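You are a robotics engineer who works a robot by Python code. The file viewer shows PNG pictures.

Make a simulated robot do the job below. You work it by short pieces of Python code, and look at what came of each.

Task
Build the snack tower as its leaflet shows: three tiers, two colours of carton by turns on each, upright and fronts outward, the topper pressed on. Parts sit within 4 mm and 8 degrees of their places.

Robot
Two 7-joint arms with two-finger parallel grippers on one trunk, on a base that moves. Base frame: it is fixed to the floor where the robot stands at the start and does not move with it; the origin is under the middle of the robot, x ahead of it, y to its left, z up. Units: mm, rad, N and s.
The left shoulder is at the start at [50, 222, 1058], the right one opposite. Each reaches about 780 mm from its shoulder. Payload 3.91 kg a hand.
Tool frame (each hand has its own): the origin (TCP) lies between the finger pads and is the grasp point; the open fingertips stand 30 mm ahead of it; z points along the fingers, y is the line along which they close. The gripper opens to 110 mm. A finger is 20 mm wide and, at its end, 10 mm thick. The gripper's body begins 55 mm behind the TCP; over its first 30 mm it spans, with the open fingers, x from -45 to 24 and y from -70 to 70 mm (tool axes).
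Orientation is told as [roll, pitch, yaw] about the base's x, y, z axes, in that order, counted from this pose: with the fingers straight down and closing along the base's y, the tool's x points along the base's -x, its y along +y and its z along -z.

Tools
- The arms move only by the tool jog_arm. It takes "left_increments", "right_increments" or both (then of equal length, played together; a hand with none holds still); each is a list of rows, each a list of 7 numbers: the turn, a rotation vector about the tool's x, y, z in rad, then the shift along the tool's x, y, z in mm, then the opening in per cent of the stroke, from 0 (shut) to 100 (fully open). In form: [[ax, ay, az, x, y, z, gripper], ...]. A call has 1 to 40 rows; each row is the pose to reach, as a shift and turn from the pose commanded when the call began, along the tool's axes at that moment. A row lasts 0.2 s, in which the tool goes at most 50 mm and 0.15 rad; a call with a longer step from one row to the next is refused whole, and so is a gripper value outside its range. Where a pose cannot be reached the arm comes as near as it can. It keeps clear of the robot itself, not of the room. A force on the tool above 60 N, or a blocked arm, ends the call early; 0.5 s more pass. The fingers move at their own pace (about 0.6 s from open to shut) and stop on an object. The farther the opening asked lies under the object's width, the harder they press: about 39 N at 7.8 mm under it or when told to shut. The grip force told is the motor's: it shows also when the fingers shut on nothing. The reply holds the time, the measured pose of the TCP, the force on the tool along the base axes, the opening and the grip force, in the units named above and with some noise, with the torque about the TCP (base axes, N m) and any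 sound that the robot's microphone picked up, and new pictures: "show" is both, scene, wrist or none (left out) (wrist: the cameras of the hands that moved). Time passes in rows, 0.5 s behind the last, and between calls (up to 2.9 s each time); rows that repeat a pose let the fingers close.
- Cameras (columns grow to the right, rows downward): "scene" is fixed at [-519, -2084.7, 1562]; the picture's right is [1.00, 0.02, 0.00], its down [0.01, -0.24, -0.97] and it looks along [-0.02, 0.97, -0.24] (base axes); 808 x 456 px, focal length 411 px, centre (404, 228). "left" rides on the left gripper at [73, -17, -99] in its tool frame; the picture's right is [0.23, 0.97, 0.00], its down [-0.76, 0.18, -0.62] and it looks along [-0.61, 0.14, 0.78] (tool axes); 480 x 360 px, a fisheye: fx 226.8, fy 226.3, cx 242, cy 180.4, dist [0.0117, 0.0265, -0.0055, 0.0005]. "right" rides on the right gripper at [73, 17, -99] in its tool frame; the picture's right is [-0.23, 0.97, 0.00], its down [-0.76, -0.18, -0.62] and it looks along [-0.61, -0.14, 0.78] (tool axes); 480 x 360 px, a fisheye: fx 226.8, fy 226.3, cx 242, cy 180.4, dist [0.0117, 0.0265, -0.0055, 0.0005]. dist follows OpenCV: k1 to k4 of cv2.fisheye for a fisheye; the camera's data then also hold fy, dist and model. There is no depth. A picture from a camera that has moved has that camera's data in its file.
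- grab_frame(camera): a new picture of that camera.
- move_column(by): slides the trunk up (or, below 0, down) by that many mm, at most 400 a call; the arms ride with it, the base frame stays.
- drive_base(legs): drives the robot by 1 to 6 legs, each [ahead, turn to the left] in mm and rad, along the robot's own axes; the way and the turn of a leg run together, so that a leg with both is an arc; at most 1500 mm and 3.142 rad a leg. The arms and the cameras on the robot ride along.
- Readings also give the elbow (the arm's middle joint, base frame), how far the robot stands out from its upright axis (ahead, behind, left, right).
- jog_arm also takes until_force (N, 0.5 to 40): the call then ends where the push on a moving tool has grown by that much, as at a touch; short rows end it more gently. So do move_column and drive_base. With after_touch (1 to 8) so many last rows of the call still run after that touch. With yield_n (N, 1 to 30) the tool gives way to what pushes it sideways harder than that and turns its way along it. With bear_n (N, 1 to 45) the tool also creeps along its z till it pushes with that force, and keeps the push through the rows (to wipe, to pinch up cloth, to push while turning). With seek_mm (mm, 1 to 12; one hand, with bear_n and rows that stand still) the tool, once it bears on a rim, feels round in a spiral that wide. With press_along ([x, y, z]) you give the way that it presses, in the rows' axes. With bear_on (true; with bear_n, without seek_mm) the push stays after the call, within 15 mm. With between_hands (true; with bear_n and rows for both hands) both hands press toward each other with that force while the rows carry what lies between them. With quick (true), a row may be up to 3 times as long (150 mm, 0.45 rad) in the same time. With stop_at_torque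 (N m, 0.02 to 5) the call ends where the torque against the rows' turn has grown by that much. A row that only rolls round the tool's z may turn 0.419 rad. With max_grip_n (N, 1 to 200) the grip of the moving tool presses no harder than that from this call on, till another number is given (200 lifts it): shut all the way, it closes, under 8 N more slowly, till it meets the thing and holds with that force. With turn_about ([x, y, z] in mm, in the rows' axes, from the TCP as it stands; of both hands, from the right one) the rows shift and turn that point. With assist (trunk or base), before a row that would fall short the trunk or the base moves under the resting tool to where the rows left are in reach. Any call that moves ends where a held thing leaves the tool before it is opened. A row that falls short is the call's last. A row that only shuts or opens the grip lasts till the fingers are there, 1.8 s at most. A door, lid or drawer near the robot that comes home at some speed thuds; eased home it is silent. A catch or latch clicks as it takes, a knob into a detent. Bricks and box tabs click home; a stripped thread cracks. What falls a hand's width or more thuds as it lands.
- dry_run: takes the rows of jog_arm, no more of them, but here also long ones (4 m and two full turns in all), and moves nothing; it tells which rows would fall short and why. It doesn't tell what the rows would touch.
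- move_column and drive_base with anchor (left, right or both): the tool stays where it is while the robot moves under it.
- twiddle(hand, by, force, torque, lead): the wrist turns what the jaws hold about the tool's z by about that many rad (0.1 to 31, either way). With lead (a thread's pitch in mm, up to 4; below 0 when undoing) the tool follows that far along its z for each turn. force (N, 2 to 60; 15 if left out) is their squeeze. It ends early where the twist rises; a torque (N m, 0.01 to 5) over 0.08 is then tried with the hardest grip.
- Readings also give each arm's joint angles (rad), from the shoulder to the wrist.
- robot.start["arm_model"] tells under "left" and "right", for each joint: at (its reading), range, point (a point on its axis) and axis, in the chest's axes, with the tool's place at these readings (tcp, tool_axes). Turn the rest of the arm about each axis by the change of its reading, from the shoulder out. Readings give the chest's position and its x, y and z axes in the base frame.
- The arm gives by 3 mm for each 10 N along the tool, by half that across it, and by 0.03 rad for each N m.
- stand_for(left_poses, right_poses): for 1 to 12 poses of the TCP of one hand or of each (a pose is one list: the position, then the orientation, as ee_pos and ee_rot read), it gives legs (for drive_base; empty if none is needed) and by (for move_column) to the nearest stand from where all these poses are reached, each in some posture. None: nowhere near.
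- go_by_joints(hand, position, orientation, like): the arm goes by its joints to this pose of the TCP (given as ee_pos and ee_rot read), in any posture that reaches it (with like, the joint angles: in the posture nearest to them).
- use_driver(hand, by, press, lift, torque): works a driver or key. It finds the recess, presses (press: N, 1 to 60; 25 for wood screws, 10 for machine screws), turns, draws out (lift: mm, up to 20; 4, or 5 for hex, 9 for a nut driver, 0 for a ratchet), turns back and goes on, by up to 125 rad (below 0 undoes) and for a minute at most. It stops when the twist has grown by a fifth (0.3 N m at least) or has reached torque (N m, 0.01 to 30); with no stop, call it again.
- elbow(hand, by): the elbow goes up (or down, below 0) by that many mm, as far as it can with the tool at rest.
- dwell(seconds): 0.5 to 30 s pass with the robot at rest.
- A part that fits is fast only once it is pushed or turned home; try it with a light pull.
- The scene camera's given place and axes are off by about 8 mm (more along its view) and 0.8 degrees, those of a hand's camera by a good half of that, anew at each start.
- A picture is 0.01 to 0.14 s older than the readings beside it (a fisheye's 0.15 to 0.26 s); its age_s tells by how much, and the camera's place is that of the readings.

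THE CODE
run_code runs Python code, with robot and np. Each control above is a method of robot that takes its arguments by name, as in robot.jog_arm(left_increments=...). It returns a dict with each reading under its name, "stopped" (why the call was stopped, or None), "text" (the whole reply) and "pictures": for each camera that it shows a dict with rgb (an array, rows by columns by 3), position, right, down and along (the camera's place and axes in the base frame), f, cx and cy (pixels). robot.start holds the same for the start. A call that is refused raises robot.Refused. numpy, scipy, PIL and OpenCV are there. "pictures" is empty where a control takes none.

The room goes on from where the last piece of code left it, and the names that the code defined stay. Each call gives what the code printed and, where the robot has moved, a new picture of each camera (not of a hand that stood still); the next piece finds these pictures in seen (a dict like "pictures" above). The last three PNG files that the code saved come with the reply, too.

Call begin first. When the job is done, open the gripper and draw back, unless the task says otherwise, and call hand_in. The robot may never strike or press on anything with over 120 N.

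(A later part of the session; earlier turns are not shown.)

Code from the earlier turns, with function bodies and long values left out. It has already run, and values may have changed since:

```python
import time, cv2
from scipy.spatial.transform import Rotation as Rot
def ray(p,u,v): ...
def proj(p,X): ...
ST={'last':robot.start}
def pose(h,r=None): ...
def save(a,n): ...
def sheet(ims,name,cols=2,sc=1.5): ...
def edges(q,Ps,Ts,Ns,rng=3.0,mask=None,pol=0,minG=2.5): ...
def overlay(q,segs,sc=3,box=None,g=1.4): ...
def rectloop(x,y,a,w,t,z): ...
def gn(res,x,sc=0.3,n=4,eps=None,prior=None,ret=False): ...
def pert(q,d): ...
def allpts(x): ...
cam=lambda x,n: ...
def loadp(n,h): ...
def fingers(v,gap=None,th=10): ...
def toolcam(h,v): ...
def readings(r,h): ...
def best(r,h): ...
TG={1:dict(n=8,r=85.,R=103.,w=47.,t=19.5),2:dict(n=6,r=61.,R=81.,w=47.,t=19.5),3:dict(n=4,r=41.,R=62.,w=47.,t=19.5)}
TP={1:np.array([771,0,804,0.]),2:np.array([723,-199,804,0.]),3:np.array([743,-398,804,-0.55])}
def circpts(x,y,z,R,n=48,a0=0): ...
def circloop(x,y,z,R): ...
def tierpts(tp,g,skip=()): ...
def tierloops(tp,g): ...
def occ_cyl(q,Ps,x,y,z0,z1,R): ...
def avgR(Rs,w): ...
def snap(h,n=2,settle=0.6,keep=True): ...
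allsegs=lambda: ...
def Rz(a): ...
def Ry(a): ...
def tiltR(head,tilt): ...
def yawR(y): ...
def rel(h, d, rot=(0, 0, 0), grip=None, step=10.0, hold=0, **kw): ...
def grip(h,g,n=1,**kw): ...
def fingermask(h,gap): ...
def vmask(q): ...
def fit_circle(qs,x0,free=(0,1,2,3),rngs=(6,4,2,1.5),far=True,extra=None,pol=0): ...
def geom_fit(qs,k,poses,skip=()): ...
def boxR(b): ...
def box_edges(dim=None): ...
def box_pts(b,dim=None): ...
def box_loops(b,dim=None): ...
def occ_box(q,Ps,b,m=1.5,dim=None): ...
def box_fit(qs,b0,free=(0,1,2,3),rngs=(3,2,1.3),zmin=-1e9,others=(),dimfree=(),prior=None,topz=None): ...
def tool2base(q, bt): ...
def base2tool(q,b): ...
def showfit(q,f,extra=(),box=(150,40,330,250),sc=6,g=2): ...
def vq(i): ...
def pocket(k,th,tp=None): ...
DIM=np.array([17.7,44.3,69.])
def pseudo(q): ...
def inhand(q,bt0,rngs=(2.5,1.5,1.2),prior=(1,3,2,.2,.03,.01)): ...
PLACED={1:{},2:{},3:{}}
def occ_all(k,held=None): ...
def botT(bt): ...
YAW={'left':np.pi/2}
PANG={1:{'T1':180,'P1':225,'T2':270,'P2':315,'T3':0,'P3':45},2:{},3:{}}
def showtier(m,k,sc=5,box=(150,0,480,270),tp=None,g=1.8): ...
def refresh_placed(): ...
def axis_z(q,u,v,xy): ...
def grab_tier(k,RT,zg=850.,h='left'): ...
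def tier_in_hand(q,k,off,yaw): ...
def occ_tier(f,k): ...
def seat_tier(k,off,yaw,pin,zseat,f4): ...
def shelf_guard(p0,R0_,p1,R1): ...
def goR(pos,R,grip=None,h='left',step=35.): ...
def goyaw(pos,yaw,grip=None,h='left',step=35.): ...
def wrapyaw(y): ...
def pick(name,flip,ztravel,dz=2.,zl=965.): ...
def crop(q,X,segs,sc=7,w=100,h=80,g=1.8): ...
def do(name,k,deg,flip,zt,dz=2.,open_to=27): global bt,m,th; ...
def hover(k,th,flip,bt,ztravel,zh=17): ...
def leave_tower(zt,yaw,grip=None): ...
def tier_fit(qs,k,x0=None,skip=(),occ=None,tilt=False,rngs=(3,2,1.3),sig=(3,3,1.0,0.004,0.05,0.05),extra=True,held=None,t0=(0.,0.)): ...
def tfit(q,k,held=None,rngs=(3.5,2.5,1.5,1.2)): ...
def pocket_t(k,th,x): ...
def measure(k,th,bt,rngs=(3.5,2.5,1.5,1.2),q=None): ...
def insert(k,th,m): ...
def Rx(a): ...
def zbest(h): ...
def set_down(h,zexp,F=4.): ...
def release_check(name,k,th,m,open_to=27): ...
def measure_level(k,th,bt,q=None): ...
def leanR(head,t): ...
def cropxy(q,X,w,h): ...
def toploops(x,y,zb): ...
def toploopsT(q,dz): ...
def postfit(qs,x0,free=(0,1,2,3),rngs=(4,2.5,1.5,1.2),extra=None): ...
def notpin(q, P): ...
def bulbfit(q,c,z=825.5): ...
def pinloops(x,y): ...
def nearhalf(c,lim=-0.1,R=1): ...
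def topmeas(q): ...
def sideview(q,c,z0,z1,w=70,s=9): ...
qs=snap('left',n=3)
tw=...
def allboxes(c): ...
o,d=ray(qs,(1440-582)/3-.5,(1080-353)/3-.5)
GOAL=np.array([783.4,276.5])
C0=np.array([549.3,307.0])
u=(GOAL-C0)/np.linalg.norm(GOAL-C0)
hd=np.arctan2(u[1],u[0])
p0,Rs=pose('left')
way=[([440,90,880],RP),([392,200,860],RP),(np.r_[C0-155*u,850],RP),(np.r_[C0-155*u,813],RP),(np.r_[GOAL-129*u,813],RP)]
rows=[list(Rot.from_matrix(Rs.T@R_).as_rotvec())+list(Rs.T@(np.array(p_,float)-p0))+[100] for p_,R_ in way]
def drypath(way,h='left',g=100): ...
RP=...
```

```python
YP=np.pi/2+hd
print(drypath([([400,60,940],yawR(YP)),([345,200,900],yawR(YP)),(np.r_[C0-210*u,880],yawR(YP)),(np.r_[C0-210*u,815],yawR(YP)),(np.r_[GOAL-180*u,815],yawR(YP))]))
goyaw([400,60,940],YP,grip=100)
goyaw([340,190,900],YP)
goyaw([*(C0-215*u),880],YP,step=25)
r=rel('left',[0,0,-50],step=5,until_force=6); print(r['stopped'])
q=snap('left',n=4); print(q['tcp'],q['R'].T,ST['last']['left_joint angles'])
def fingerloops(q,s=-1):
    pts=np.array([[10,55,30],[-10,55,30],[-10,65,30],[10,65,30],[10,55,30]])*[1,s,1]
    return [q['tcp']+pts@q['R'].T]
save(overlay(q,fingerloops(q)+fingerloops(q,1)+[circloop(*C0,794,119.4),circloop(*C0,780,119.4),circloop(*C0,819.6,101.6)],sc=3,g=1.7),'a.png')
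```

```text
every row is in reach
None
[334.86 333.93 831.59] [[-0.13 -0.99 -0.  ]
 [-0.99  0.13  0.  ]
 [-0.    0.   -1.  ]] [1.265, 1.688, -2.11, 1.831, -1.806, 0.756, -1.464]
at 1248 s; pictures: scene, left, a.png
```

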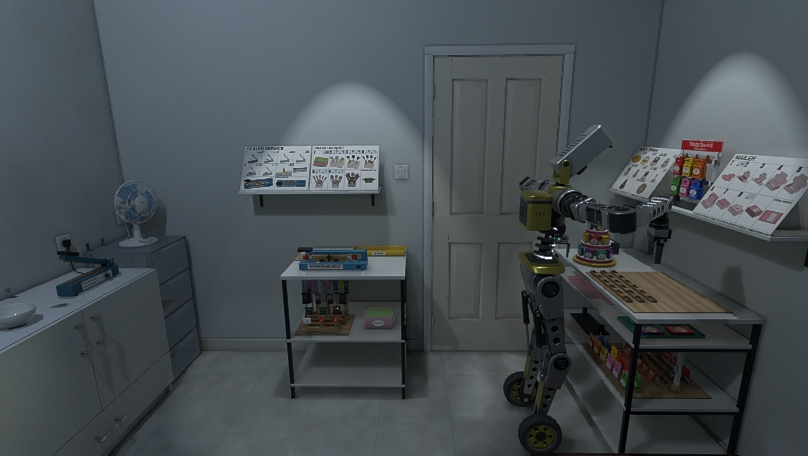

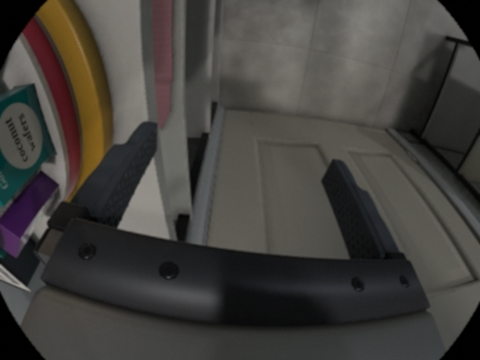

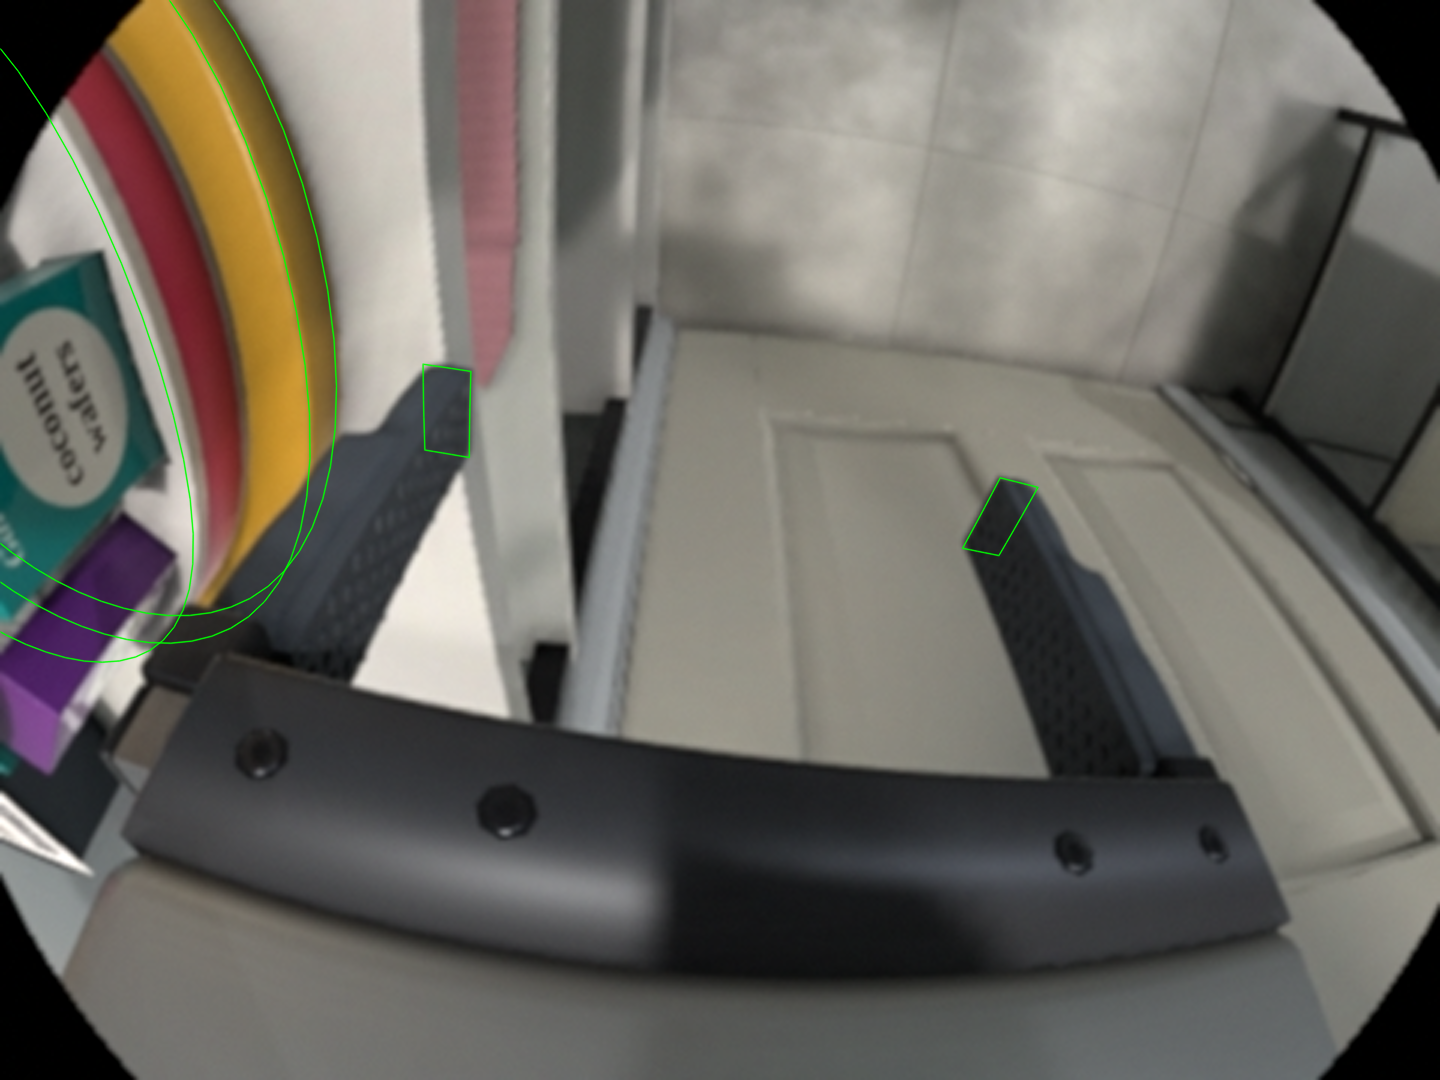

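```python
for (uu,vv) in [(430,370),(380,430),(343,436),(300,490),(215,605),(185,607),(146,665),(150,688),(104,755)]:
    o,d=ray(q,(uu+.5)/3-.5,(vv+.5)/3-.5); ot=q['R'].T@(o-q['tcp']); dt=q['R'].T@d
    print((uu,vv),[np.round(ot+dt*(xx-ot[0])/dt[0],1) for xx in (10,0,-10)])
```

```text
(430, 370) [array([ 10. , -62.6,  27.9]), array([  0. , -69.8,  46.5]), array([-10. , -77.1,  65.1])]
(380, 430) [array([ 10. , -62.8,   4.9]), array([  0. , -70.1,  19.7]), array([-10. , -77.4,  34.5])]
(343, 436) [array([ 10. , -68.1,   1.5]), array([  0. , -76.3,  15.7]), array([-10. , -84.4,  30. ])]
(300, 490) [array([ 10. , -68. , -13.7]), array([  0. , -76.1,  -1.9]), array([-10. , -84.3,   9.8])]
(215, 605) [array([ 10. , -68.1, -37.8]), array([  0. , -76.2, -30. ]), array([-10. , -84.4, -22.2])]
(185, 607) [array([ 10. , -71.9, -39.2]), array([  0. , -80.7, -31.7]), array([-10. , -89.4, -24.1])]
(146, 665) [array([ 10. , -71.8, -48.7]), array([  0. , -80.5, -42.7]), array([-10. , -89.3, -36.7])]
(150, 688) [array([ 10. , -69.4, -51.4]), array([  0. , -77.7, -45.9]), array([-10. , -86.1, -40.3])]
(104, 755) [array([ 10. , -70. , -60.8]), array([  0. , -78.5, -56.8]), array([-10. , -86.9, -52.8])]
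at 1248 s; pictures: none, as the robot has not moved
```

```python
tgt=C0-190*u
r=rel('left',np.r_[tgt-q['tcp'][:2],0],step=3,until_force=5,hold=1); print(r['stopped'])
q=snap('left',n=2)
r=rel('left',[0,0,814.5-q['tcp'][2]],step=2,until_force=5,hold=1); print(r['stopped'])
q=snap('left',n=3); print(q['tcp'],q['F'],q['R'][:,1])
def basefit(q,c):
    def ex(q_,P): return np.sum((q_['position'][:2]-c)*(P[:,:2]-c),1)>0.55*119*np.linalg.norm(q_['position'][:2]-c)
    return fit_circle([q],[c[0],c[1],780.3,119.4],free=(0,1),rngs=(6,4,2,1.5),far=False,extra=ex)
print(basefit(q,C0))
for i in range(4):
    r=rel('left',np.r_[5*u,0],step=1.2,hold=2); print(pose('left')[0],r.get('left_mean force'),r['left_finger_gap'],r.get('heard'))
    if np.linalg.norm(r['left_mean force'])>22: break
q=snap('left',n=3); c=q['tcp'][:2]+182.3*u; fb=basefit(q,c); print(q['tcp'],c,fb)
save(overlay(q,fingerloops(q)+[circloop(*fb[0][:2],794,119.4),circloop(*fb[0][:2],780,119.4),circloop(*fb[0][:2],819.6,101.6)],sc=3,g=1.7),'a.png')
```

```text
None
None
[360.28 333.43 813.58] [-0.08, 0.0, -0.05] [-0.99  0.13  0.  ]
(array([547.54, 307.56, 780.3 , 119.4 ]), 11, np.float64(0.06551090591497108))
[365.3 331.8 814.3] [0.16, -0.05, 0.33] 110.2 None
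[367.3 331.7 812.6] [-5.43, 0.63, 1.69] 109.3 None
[368.2 332.5 814.3] [-10.28, 1.5, 3.41] 108.7 None
[373.9 330.3 813.8] [-10.25, 0.22, 3.59] 108.9 None
[373.58 330.47 814.11] [554.36 306.91] (array([553.66, 305.55, 780.3 , 119.4 ]), 10, np.float64(0.04984528100897746))
at 1260 s; pictures: scene, left, a.png
```

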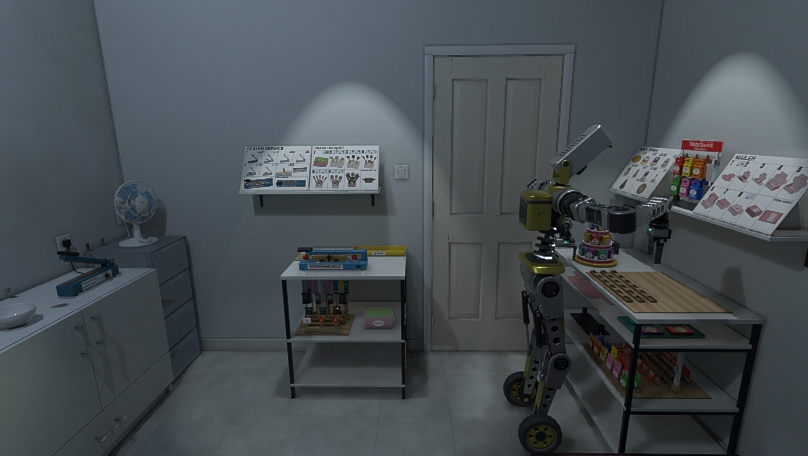

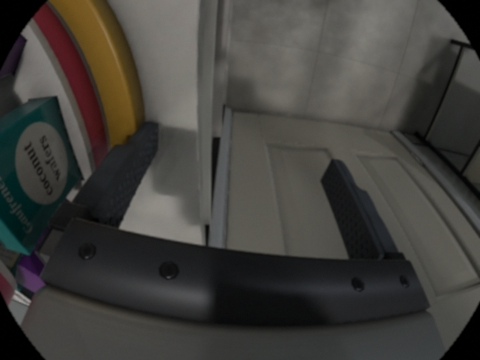

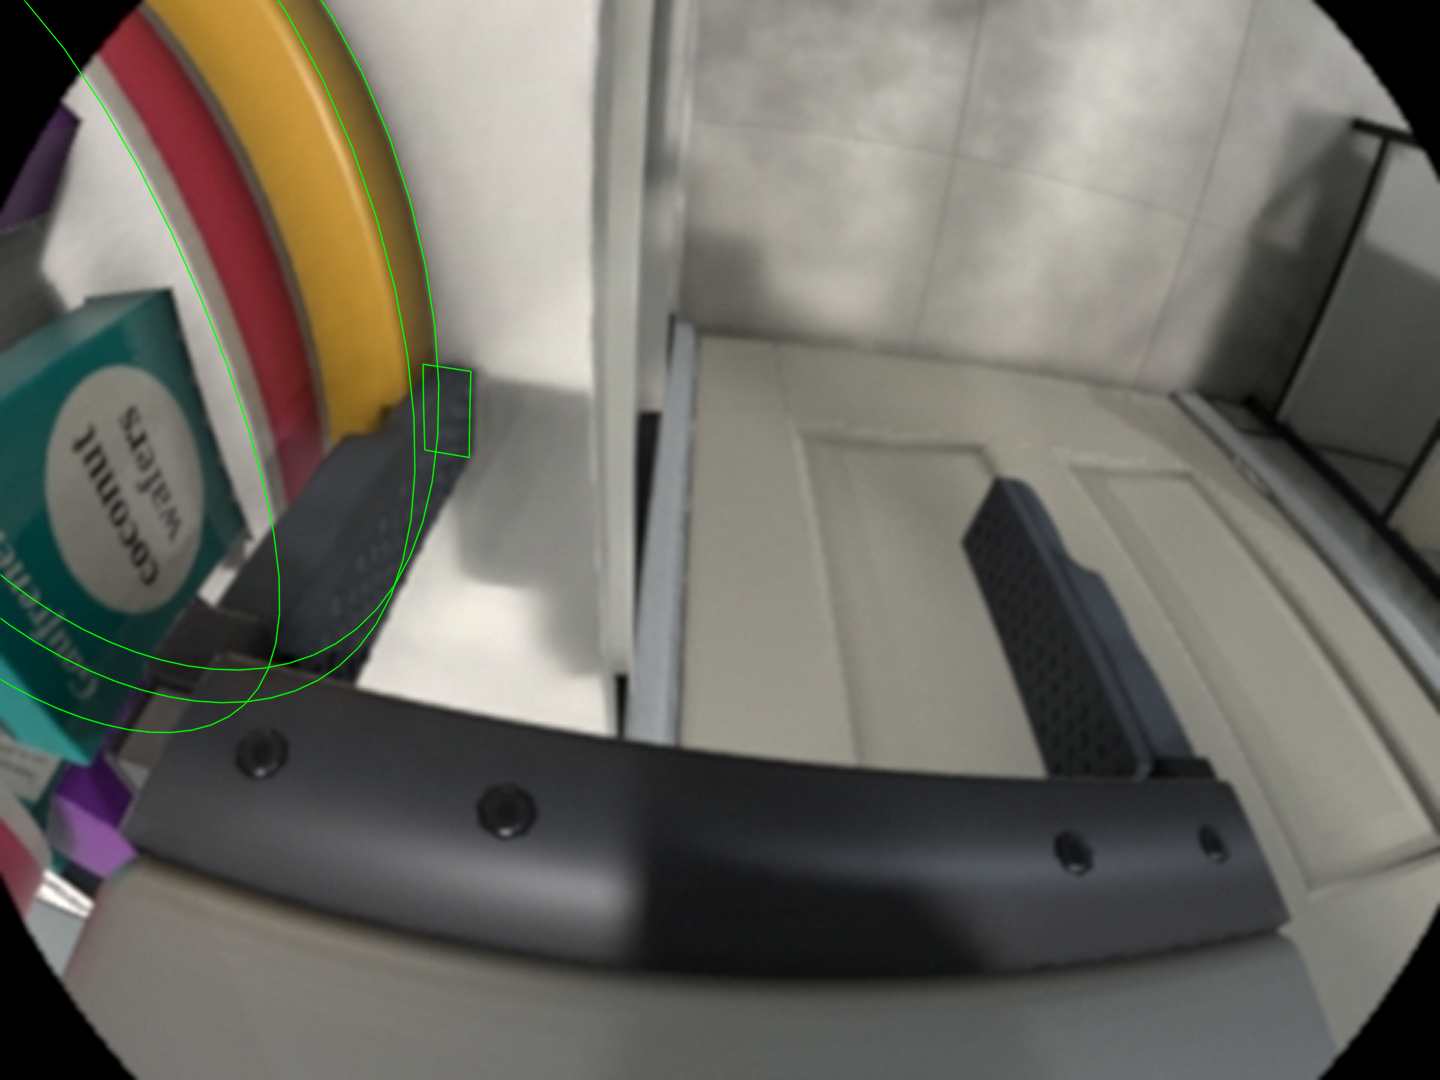

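```python
nrm=np.array([-u[1],u[0]])
def basefit(q,c):
    def ex(q_,P): return np.sum((q_['position'][:2]-c)*(P[:,:2]-c),1)>0.55*119*np.linalg.norm(q_['position'][:2]-c)
    x=np.array([c[0],c[1],780.3,119.4])
    for rng in (6,4,2,1.5):
        Ps,Ts,Ns=circpts(*x,n=720); m_=edges(q,Ps,Ts,Ns,rng,vmask(q),minG=4,pol=1); m_[0][:]&=ex(q,Ps)
        def res(y): return np.sum((proj(q,circpts(y[0],y[1],780.3,119.4,n=720)[0][m_[0]])-m_[1][m_[0]])*m_[2][m_[0]],1)
        x[:2]=gn(res,x[:2],n=2)
    return x,int(m_[0].sum()),float(np.median(np.abs(res(x[:2]))))
for i in range(4):
    r=rel('left',np.r_[30*u,814.2-q['tcp'][2]],step=2.5,until_force=9,hold=1)
    q=snap('left',n=2); fb=basefit(q,q['tcp'][:2]+181.7*u); c=fb[0][:2]; dd=c-q['tcp'][:2]
    print(q['tcp'],'base',c,fb[1:],'along %.1f side %.1f'%(dd@u,dd@nrm),'off line %.1f'%((c-GOAL)@nrm),q['F'],r['stopped'],r.get('heard'))
    if r['stopped'] or abs(dd@nrm)>6 or r.get('heard'): break
save(overlay(q,fingerloops(q)+[circloop(*fb[0][:2],794,119.4),circloop(*fb[0][:2],780,119.4),circloop(*fb[0][:2],819.6,101.6)],sc=3,g=1.7),'a.png')
```

```text
[404.99 326.96 813.74] base [585.49 302.47] (64, 0.07243524366978418) along 182.2 side -1.0 off line 0.2 [-7.57, 1.02, 2.12] None None
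[434.28 323.65 814.09] base [614.97 299.45] (64, 0.053001909428576785) along 182.3 side -0.7 off line 1.0 [-6.21, -0.05, -0.55] None None
[463.77 318.49 814.25] base [644.53 295.76] (63, 0.05423034869369593) along 182.2 side 0.8 off line 1.2 [-5.71, 1.08, -2.33] None None
[493.99 314.68 814.38] base [674.85 293.23] (64, 0.065663845972249) along 182.1 side 2.1 off line 2.6 [-6.34, 2.38, -2.06] None None
at 1275 s; pictures: scene, left, a.png
```

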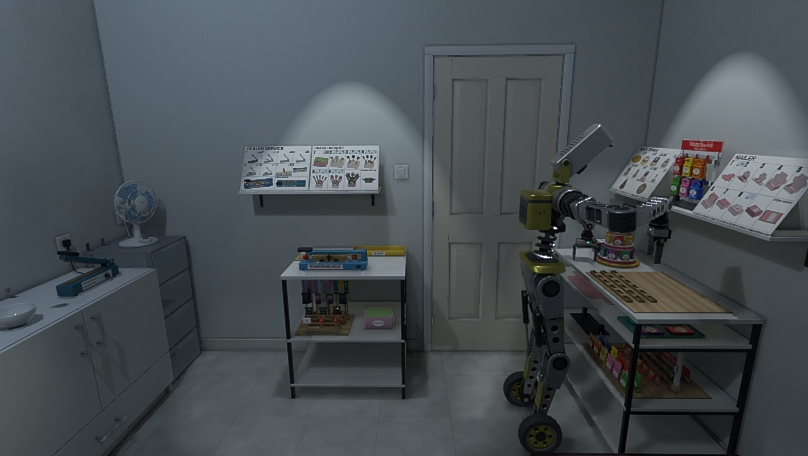

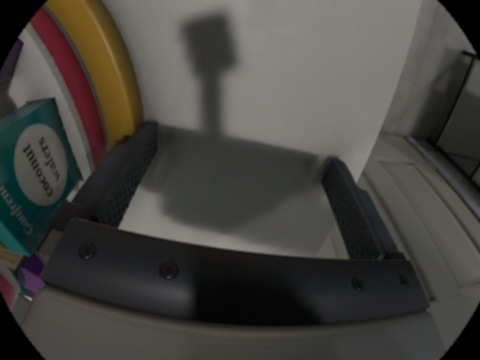

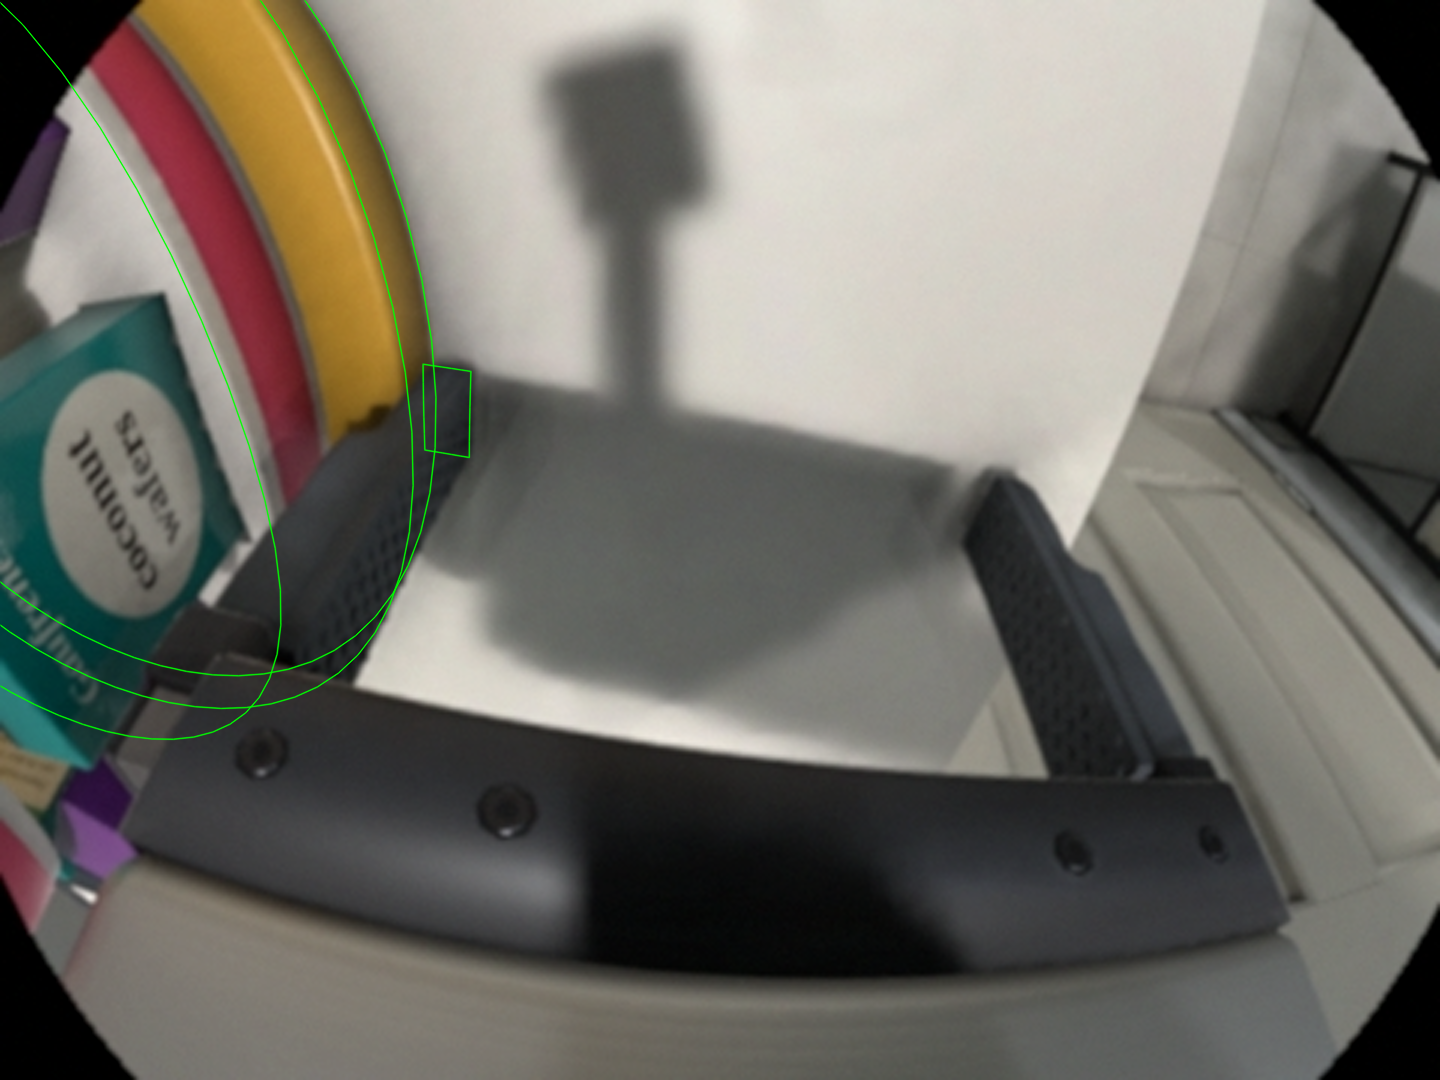

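```python
def reaim(c):
    global u,nrm,q
    rel('left',np.r_[-7*u,0],step=2)
    q=snap('left',n=2); fb=basefit(q,c); c=fb[0][:2]
    u2=(GOAL-c)/np.linalg.norm(GOAL-c); cur=np.arctan2(-q['R'][1,1],-q['R'][0,1]); da=np.clip(np.arctan2(u2[1],u2[0])-cur,-0.12,0.12)
    u=np.array([np.cos(cur+da),np.sin(cur+da)]); nrm=np.array([-u[1],u[0]])
    r=rel('left',np.r_[c-186*u-q['tcp'][:2],814.2-q['tcp'][2]],rot=[0,0,da],step=2,until_force=6,hold=1)
    q=snap('left',n=2); print('reaim',round(da,3),q['tcp'],q['F'],r['stopped']); return c
def stroke(L):
    global q,c,fb
    r=rel('left',np.r_[L*u,814.2-q['tcp'][2]],step=2.5 if L>10 else 1.2,until_force=15 if q['F'][0]>-3 else 9,hold=1)
    q=snap('left',n=2); fb=basefit(q,q['tcp'][:2]+182.2*u); c=fb[0][:2]; dd=c-q['tcp'][:2]
    print(q['tcp'],'base',c,fb[1:],'along %.1f side %.1f'%(dd@u,dd@nrm),'to goal %.1f off line %.1f'%((GOAL-c)@u,(c-GOAL)@nrm),q['F'],r['stopped'],r.get('heard'))
    assert r['stopped'] is None and not r.get('heard') and 'out of reach' not in r['text']
c=reaim(c)
stroke(35); stroke(30)
c=reaim(c)
stroke(32)
save(overlay(q,fingerloops(q)+[circloop(*fb[0][:2],794,119.4),circloop(*fb[0][:2],780,119.4),circloop(*fb[0][:2],819.6,101.6)],sc=2,g=1.7),'a.png')
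```

```text
reaim -0.03 [492.9  322.87 815.21] [0.18, -0.16, -0.07] None
[496.76 322.2  814.49] base [676.96 292.61] (64, 0.07229049125840575) along 182.6 side -0.7 to goal 107.7 off line -1.0 [-2.66, 0.57, 1.21] stopped in row 7 (left hand): the force on the tool changed by as much as was asked; the commanded pose now lies on the row's line, as far along as the tool got None
Traceback (most recent call last):
  File "code125", line 16, in <module>
    stroke(35); stroke(30)
    ~~~~~~^^^^
  File "code125", line 14, in stroke
    assert r['stopped'] is None and not r.get('heard') and 'out of reach' not in r['text']
           ^^^^^^^^^^^^^^^^^^^^^^^^^^^^^^^^^^^^^^^^^^^^^^^^^^^^^^^^^^^^^^^^^^^^^^^^^^^^^^^
AssertionError
at 1282 s; pictures: scene, left
```

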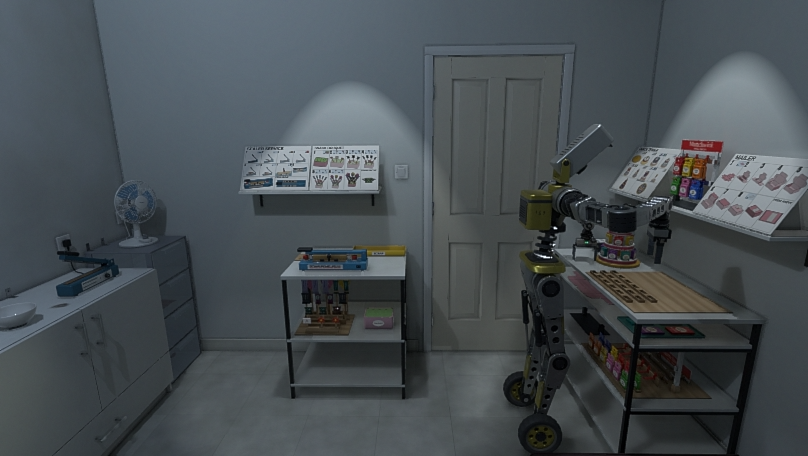

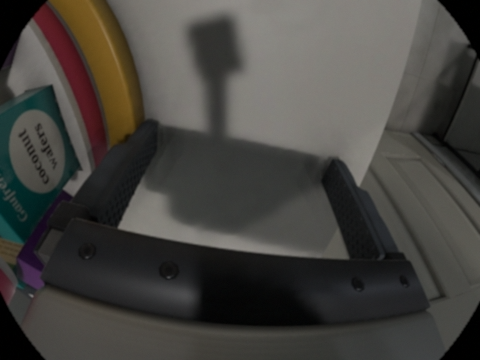

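```python
for i in range(4):
    r=rel('left',np.r_[4*u,0],step=1.0,hold=2); print(pose('left')[0],r.get('left_mean force'),r['left_moment'],r['left_finger_gap'],r.get('heard'))
    if np.linalg.norm(r['left_mean force'])>17: break
q=snap('left',n=2); fb=basefit(q,q['tcp'][:2]+182.2*u); c=fb[0][:2]; print(c,q['F'])
sc_=robot.grab_frame(camera='scene')['pictures']['scene']['rgb']
save(cv2.resize(np.clip(sc_[130:330,520:760]*1.6,0,255).astype(np.uint8),None,fx=5,fy=5,interpolation=cv2.INTER_CUBIC),'a.png')
```

```text
[497.6 322.1 816.4] [-7.95, 1.85, 4.17] [-0.05, -0.03, -0.07] 108.8 None
[499.8 322.9 815.5] [-13.48, 1.4, 6.06] [-0.08, -0.03, -0.1] 108.2 None
[503.7 322.4 815.7] [-10.8, 0.1, 3.6] [-0.06, 0.08, -0.18] 108.5 None
[508.4 320.4 814.4] [-9.66, 1.34, 3.12] [-0.04, 0.05, -0.09] 108.6 None
[687.2  292.09] [-9.74, 0.79, 3.21]
at 1288 s; pictures: scene, left, a.png
```

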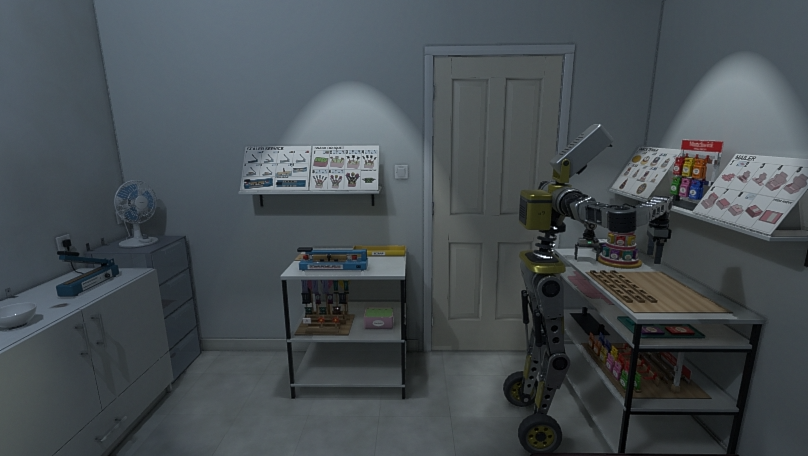

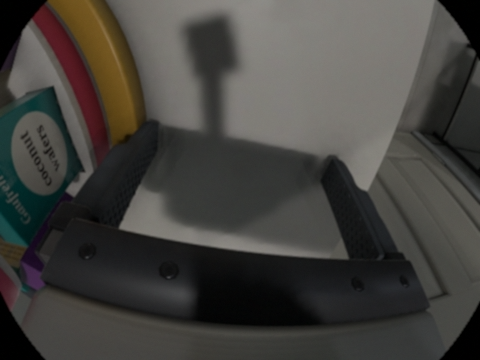

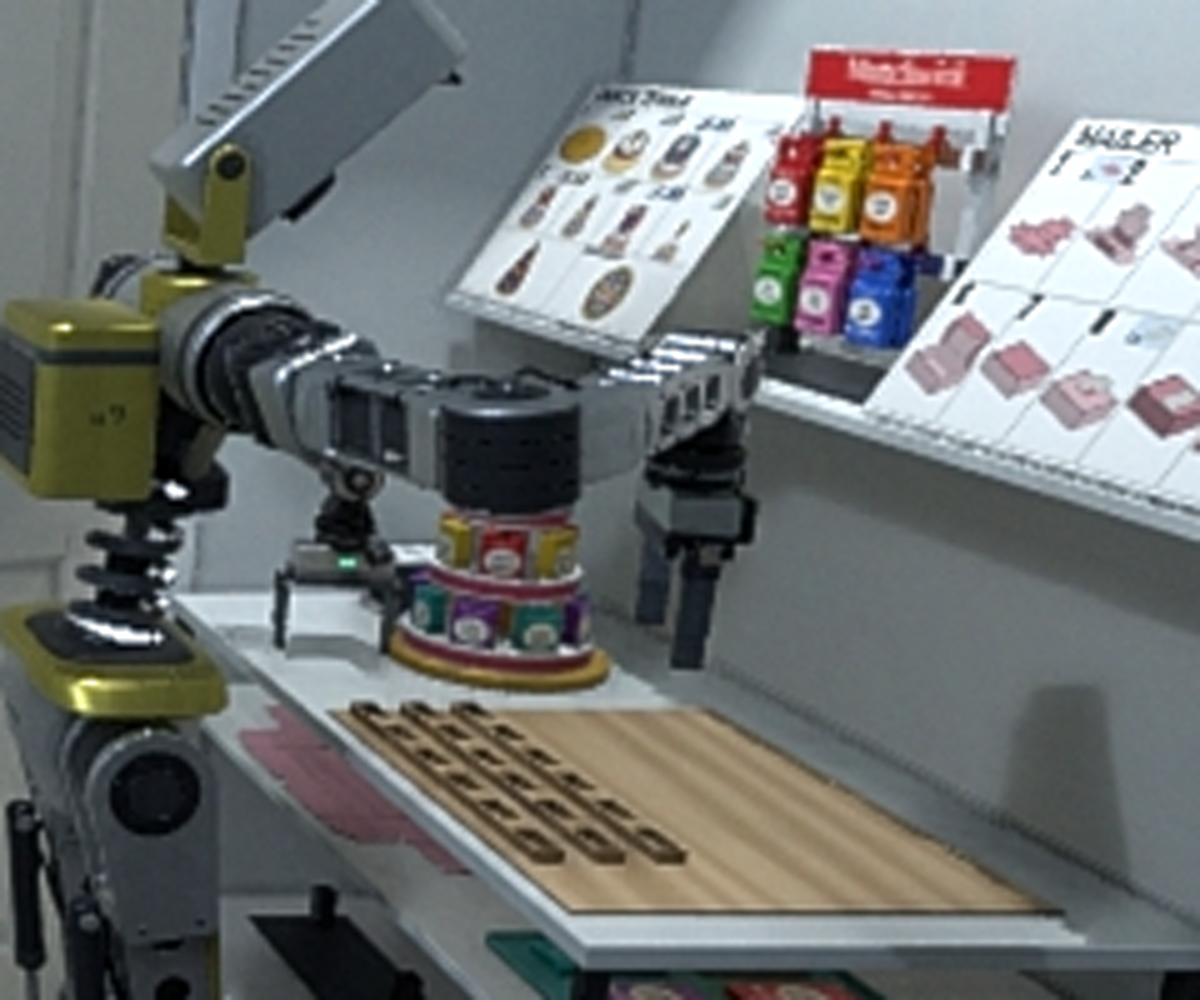

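```python
def stroke(L,side=0.):
    global q,c,fb
    r=rel('left',np.r_[L*u+side*nrm,np.clip(814.3-q['tcp'][2],-0.7,0.7)],step=2.0 if L>10 else 1.0,until_force=11,hold=1)
    q=snap('left',n=2); fb=basefit(q,q['tcp'][:2]+182.2*u); c=fb[0][:2]; dd=c-q['tcp'][:2]
    print(q['tcp'],'base',c,'along %.1f side %.1f'%(dd@u,dd@nrm),'to goal %.1f off line %.1f'%((GOAL-c)@u,(c-GOAL)@nrm),q['F'],r['stopped'],r.get('heard'))
    assert r['stopped'] is None and not r.get('heard') and 'out of reach' not in r['text']
for i in range(3): stroke(27)
rem=(GOAL-c)@u
stroke(rem-4)
rem=(GOAL-c)@u
if rem>1: stroke(rem-0.3)
save(overlay(q,fingerloops(q)+[circloop(*GOAL,794,119.4),circloop(*GOAL,780,119.4),circloop(*GOAL,819.6,101.6)],sc=2,g=1.7),'a.png')
```

```text
[537.19 315.89 814.62] base [716.61 289.31] along 181.4 side 2.2 to goal 68.0 off line 2.1 [-8.03, 0.61, 3.22] None None
[561.61 312.67 814.66] base [740.58 287.52] along 180.7 side 3.5 to goal 44.0 off line 4.1 [-11.54, 0.05, 3.09] None None
[588.07 308.76 815.46] base [767.99 285.21] along 181.4 side 5.3 to goal 16.6 off line 6.2 [-9.18, 0.69, 1.55] None None
[603.52 306.59 814.18] base [783.64 283.07] along 181.6 side 5.3 to goal 0.8 off line 6.5 [-7.1, 1.84, 2.56] None None
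at 1302 s; pictures: scene, left, a.png
```

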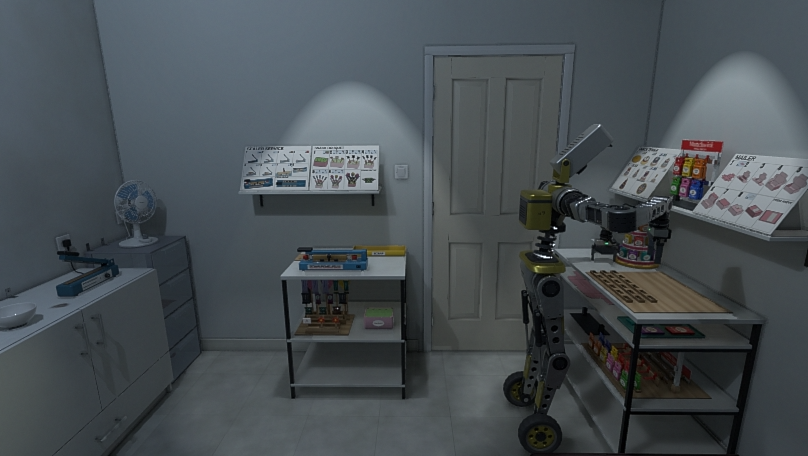

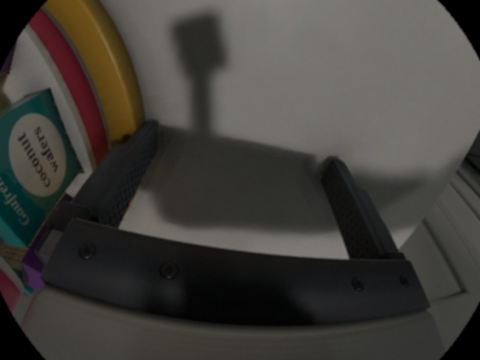

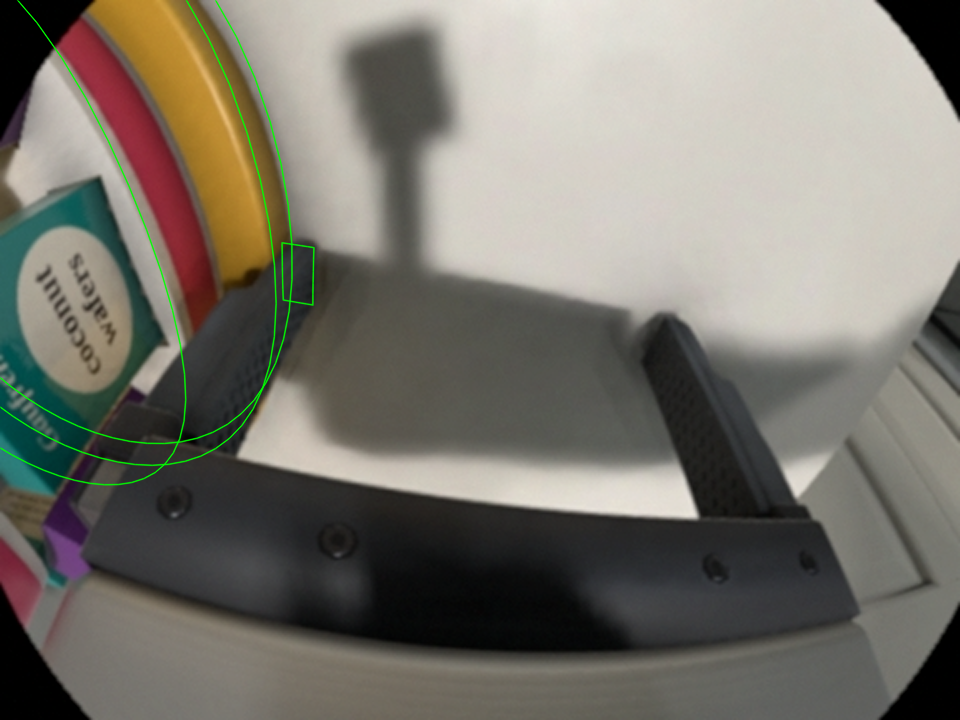

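```python
r=rel('left',np.r_[-15*u,0],step=2); r=rel('left',np.r_[-45*u,20],step=8)
goyaw([510,300,930],YAW['left'],step=25)
EV=[]
goyaw([500,250,1000],0.5)
goR([560,250,1010],leanR(0.25,0.6))
q=snap('left',n=4); EV.append(q)
goR([590,80,1010],leanR(0.85,0.6))
q=snap('left',n=4); EV.append(q)
goR([660,10,1000],leanR(1.2,0.6))
q=snap('left',n=4); EV.append(q)
for q in EV: print(q['position'])
sheet([overlay(q,[],sc=3.5 if False else 3,box=(120,0,360,260),g=2.0)[::-1,::-1] for q in EV[:2]],'a.png',cols=2,sc=1.3)
save(overlay(EV[2],[],sc=4,box=(120,0,360,260),g=2.0)[::-1,::-1],'b.png')
```

```text
[ 459.45  205.3  1039.1 ]
[ 535.16  -12.54 1039.53]
[ 637.41  -97.25 1030.18]
at 1315 s; pictures: scene, left, a.png, b.png
```

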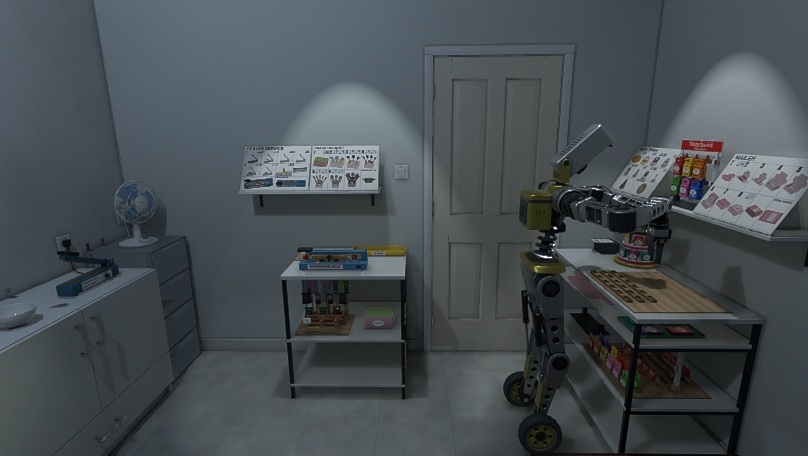

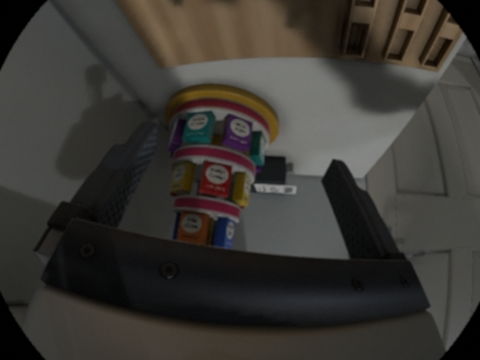

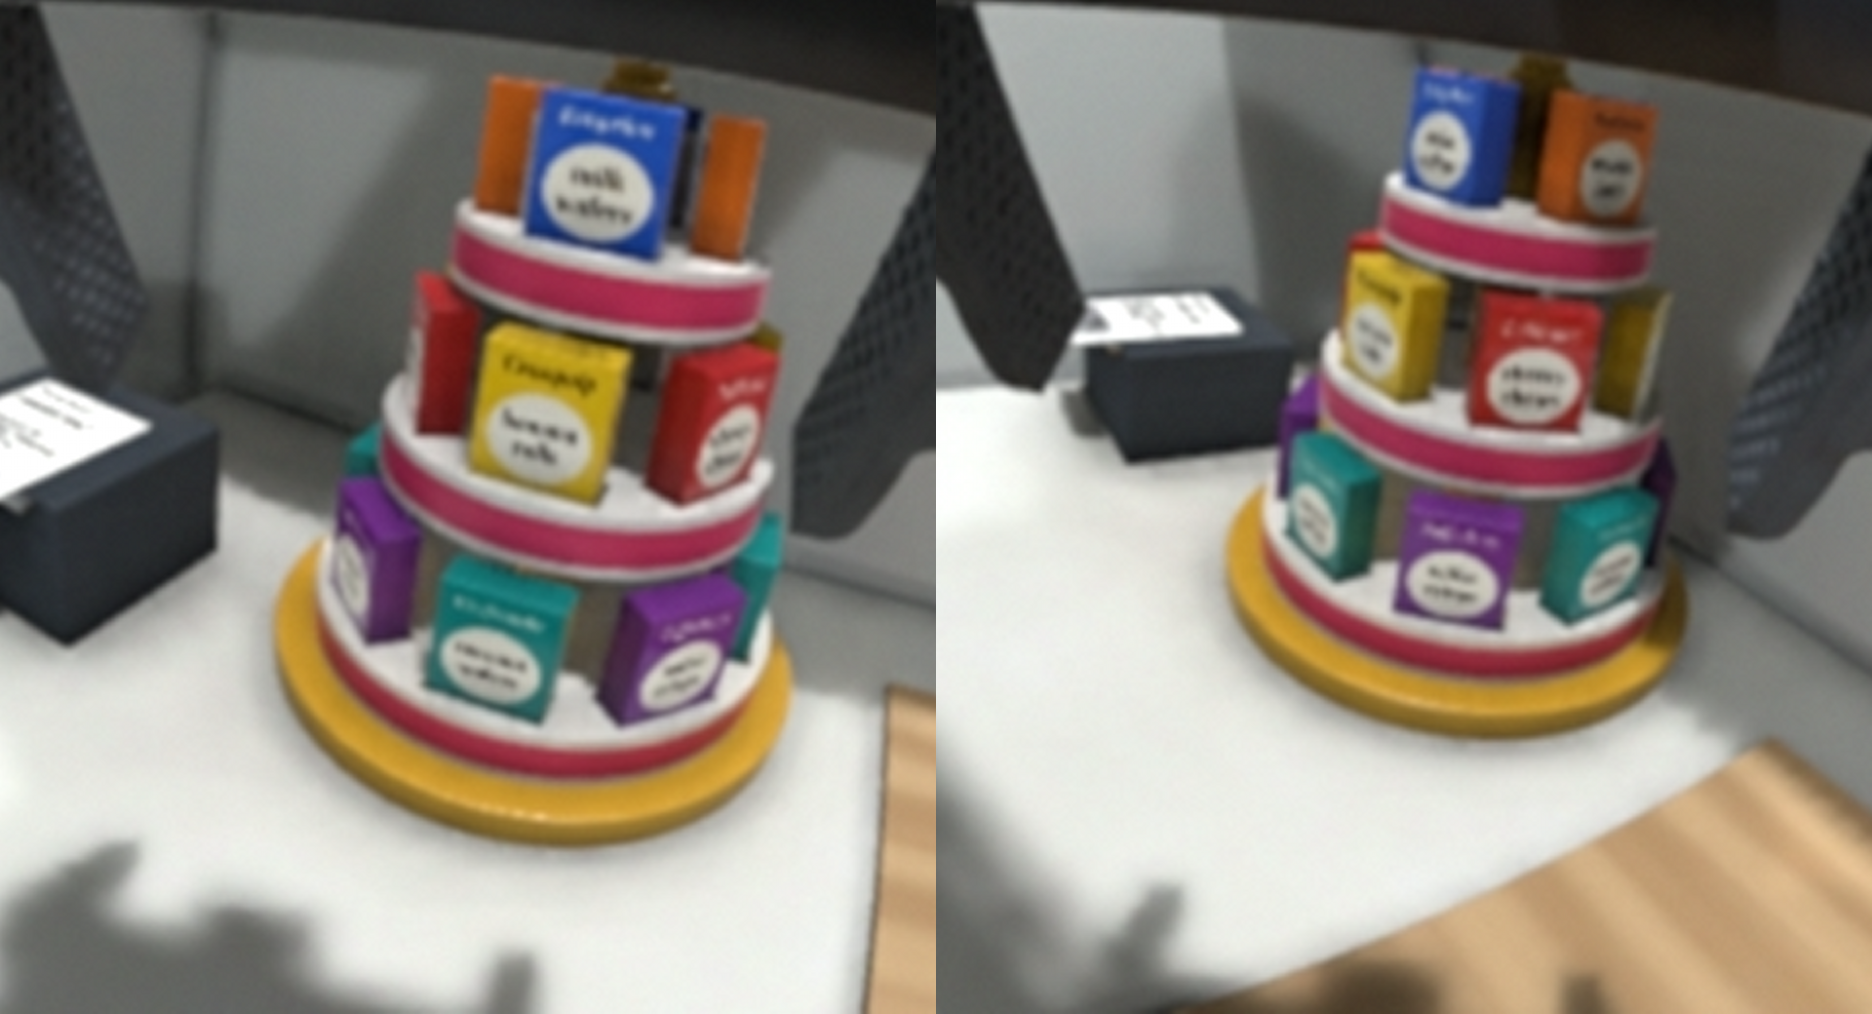

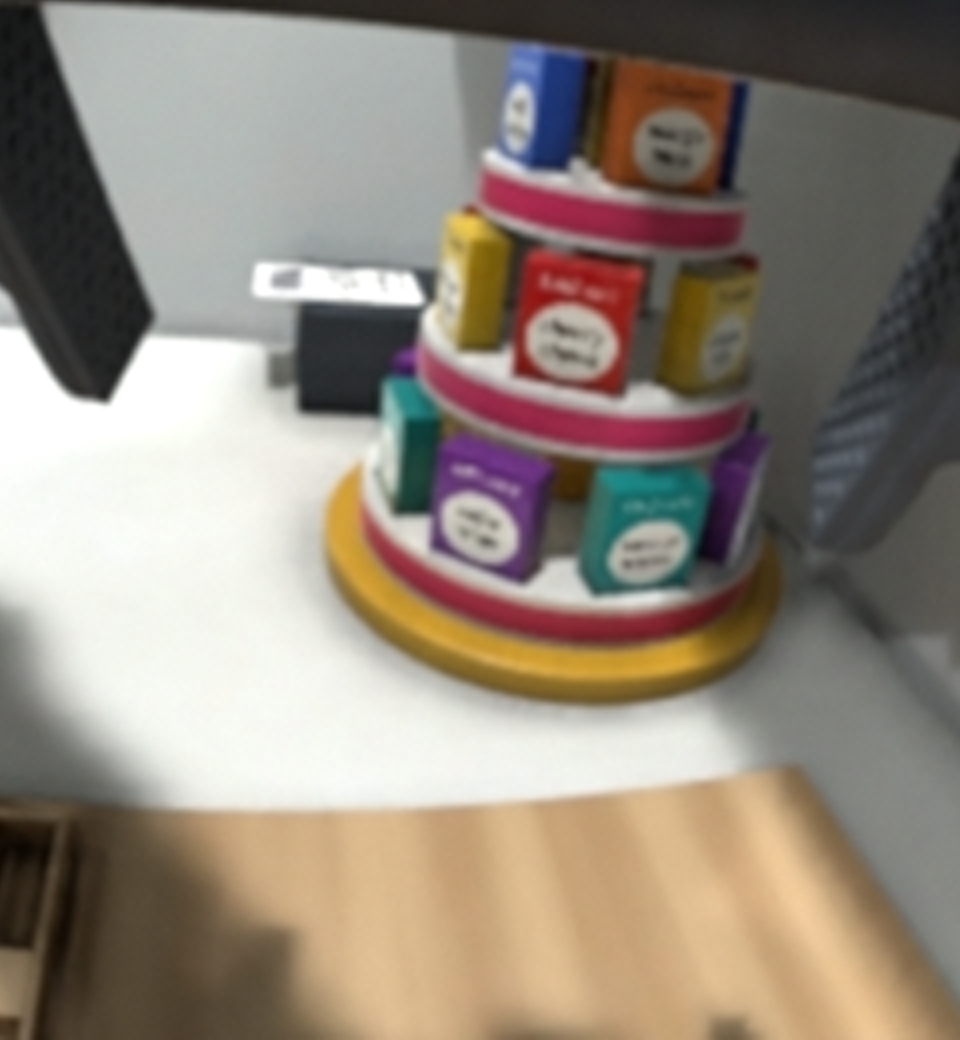

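```python
goR([580,110,1060],leanR(0.75,0.7))
goR([560,230,1080],leanR(0.3,0.75))
q=snap('left',n=4); EV.append(q)
c0=np.array([783.6,282.])
fb=fit_circle(EV,[*c0,780.3,119.4],free=(0,1),rngs=(4,2.5,1.5),far=False,pol=1,extra=lambda q,P:np.sum((q['position'][:2]-c0)*(P[:,:2]-c0),1)>0.4*119*np.linalg.norm(q['position'][:2]-c0)); print('base',fb)
CB=fb[0][:2]
BX=allboxes(CB)
def fitall(dyaw):
    out={}
    B={n:np.r_[CB[0]+TG[k]['r']*np.cos(a+dyaw),CB[1]+TG[k]['r']*np.sin(a+dyaw),b[2],a+dyaw,0,0] for n,(k,a,b) in BX.items()}
    for n,(k,a,b) in BX.items():
        qs=[v for v in EV if (v['position'][:2]-CB)@[np.cos(a),np.sin(a)]>0.6*np.linalg.norm(v['position'][:2]-CB)]
        if not qs: continue
        f=box_fit(qs,B[n],zmin=TP[k][2]+3,others=[x for m_,x in B.items() if m_!=n],rngs=(2.5,1.6,1.2),free=(0,1,2,3,4,5),prior=[3,3,3,.1,.05,.05,1,1,1])
        out[n]=(k,a,f[0],f[0][:6]-B[n],f[1],f[2])
    return out,B
o_,B=fitall(0.0)
dy=np.median([np.arctan2(v[2][1]-CB[1],v[2][0]-CB[0])%(2*np.pi)-v[1] for v in o_.values()]); print('turn of tower',dy)
o_,B=fitall(dy)
for n,v in o_.items(): print(n,v[0],np.round(v[3][:3],1),np.round(np.degrees(v[3][3:6]),1),v[4],v[5])
segs=[circloop(*CB,794,119.4)]+[circloop(*CB,TP[k][2],TG[k]['R']) for k in (1,2,3)]+[circloop(*CB,1036.2,14.8),circloop(*CB,1036.2+42,18.7),circloop(*CB,1104.5,1)]
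for n,b in B.items():
    if n in o_:
        Rb=boxR(b); segs.append(b[:3]+rectloop(0,0,0,DIM[1],DIM[0],0)@Rb.T)
save(overlay(q,segs,sc=5,box=(130,0,350,260),g=2.2)[::-1,::-1],'a.png')
```

```text
base (array([785.76, 283.81, 780.3 , 119.4 ]), 150, np.float64(0.18454497330813224))
turn of tower 0.03276100714722863
T1 1 [-1.9 -5.   2.5] [-3.8  2.5 -4.9] 118 0.32
P1 1 [-0.7 -3.4  2.2] [ 2.3  0.4 -1.1] 181 0.13
T2 1 [-0.2 -0.6  2.6] [ 4.8  2.2 -2.6] 95 0.24
R1 2 [-0.8 -2.1  1.7] [ 2.8 -0.1 -1.2] 156 0.26
Y1 2 [-4.3 -3.4  2.1] [ 5.2  0.9 -0. ] 140 0.29
Y3 2 [-0.9  1.5  0.4] [ 6.4 -1.7 -0.8] 50 0.19
B1 3 [-4.  -2.9  1.8] [ 3.4  0.9 -2.2] 77 0.2
O1 3 [ 0.9  1.7 -0. ] [ 2.4  0.4 -0.9] 41 0.16
at 1319 s; pictures: scene, left, a.png
```

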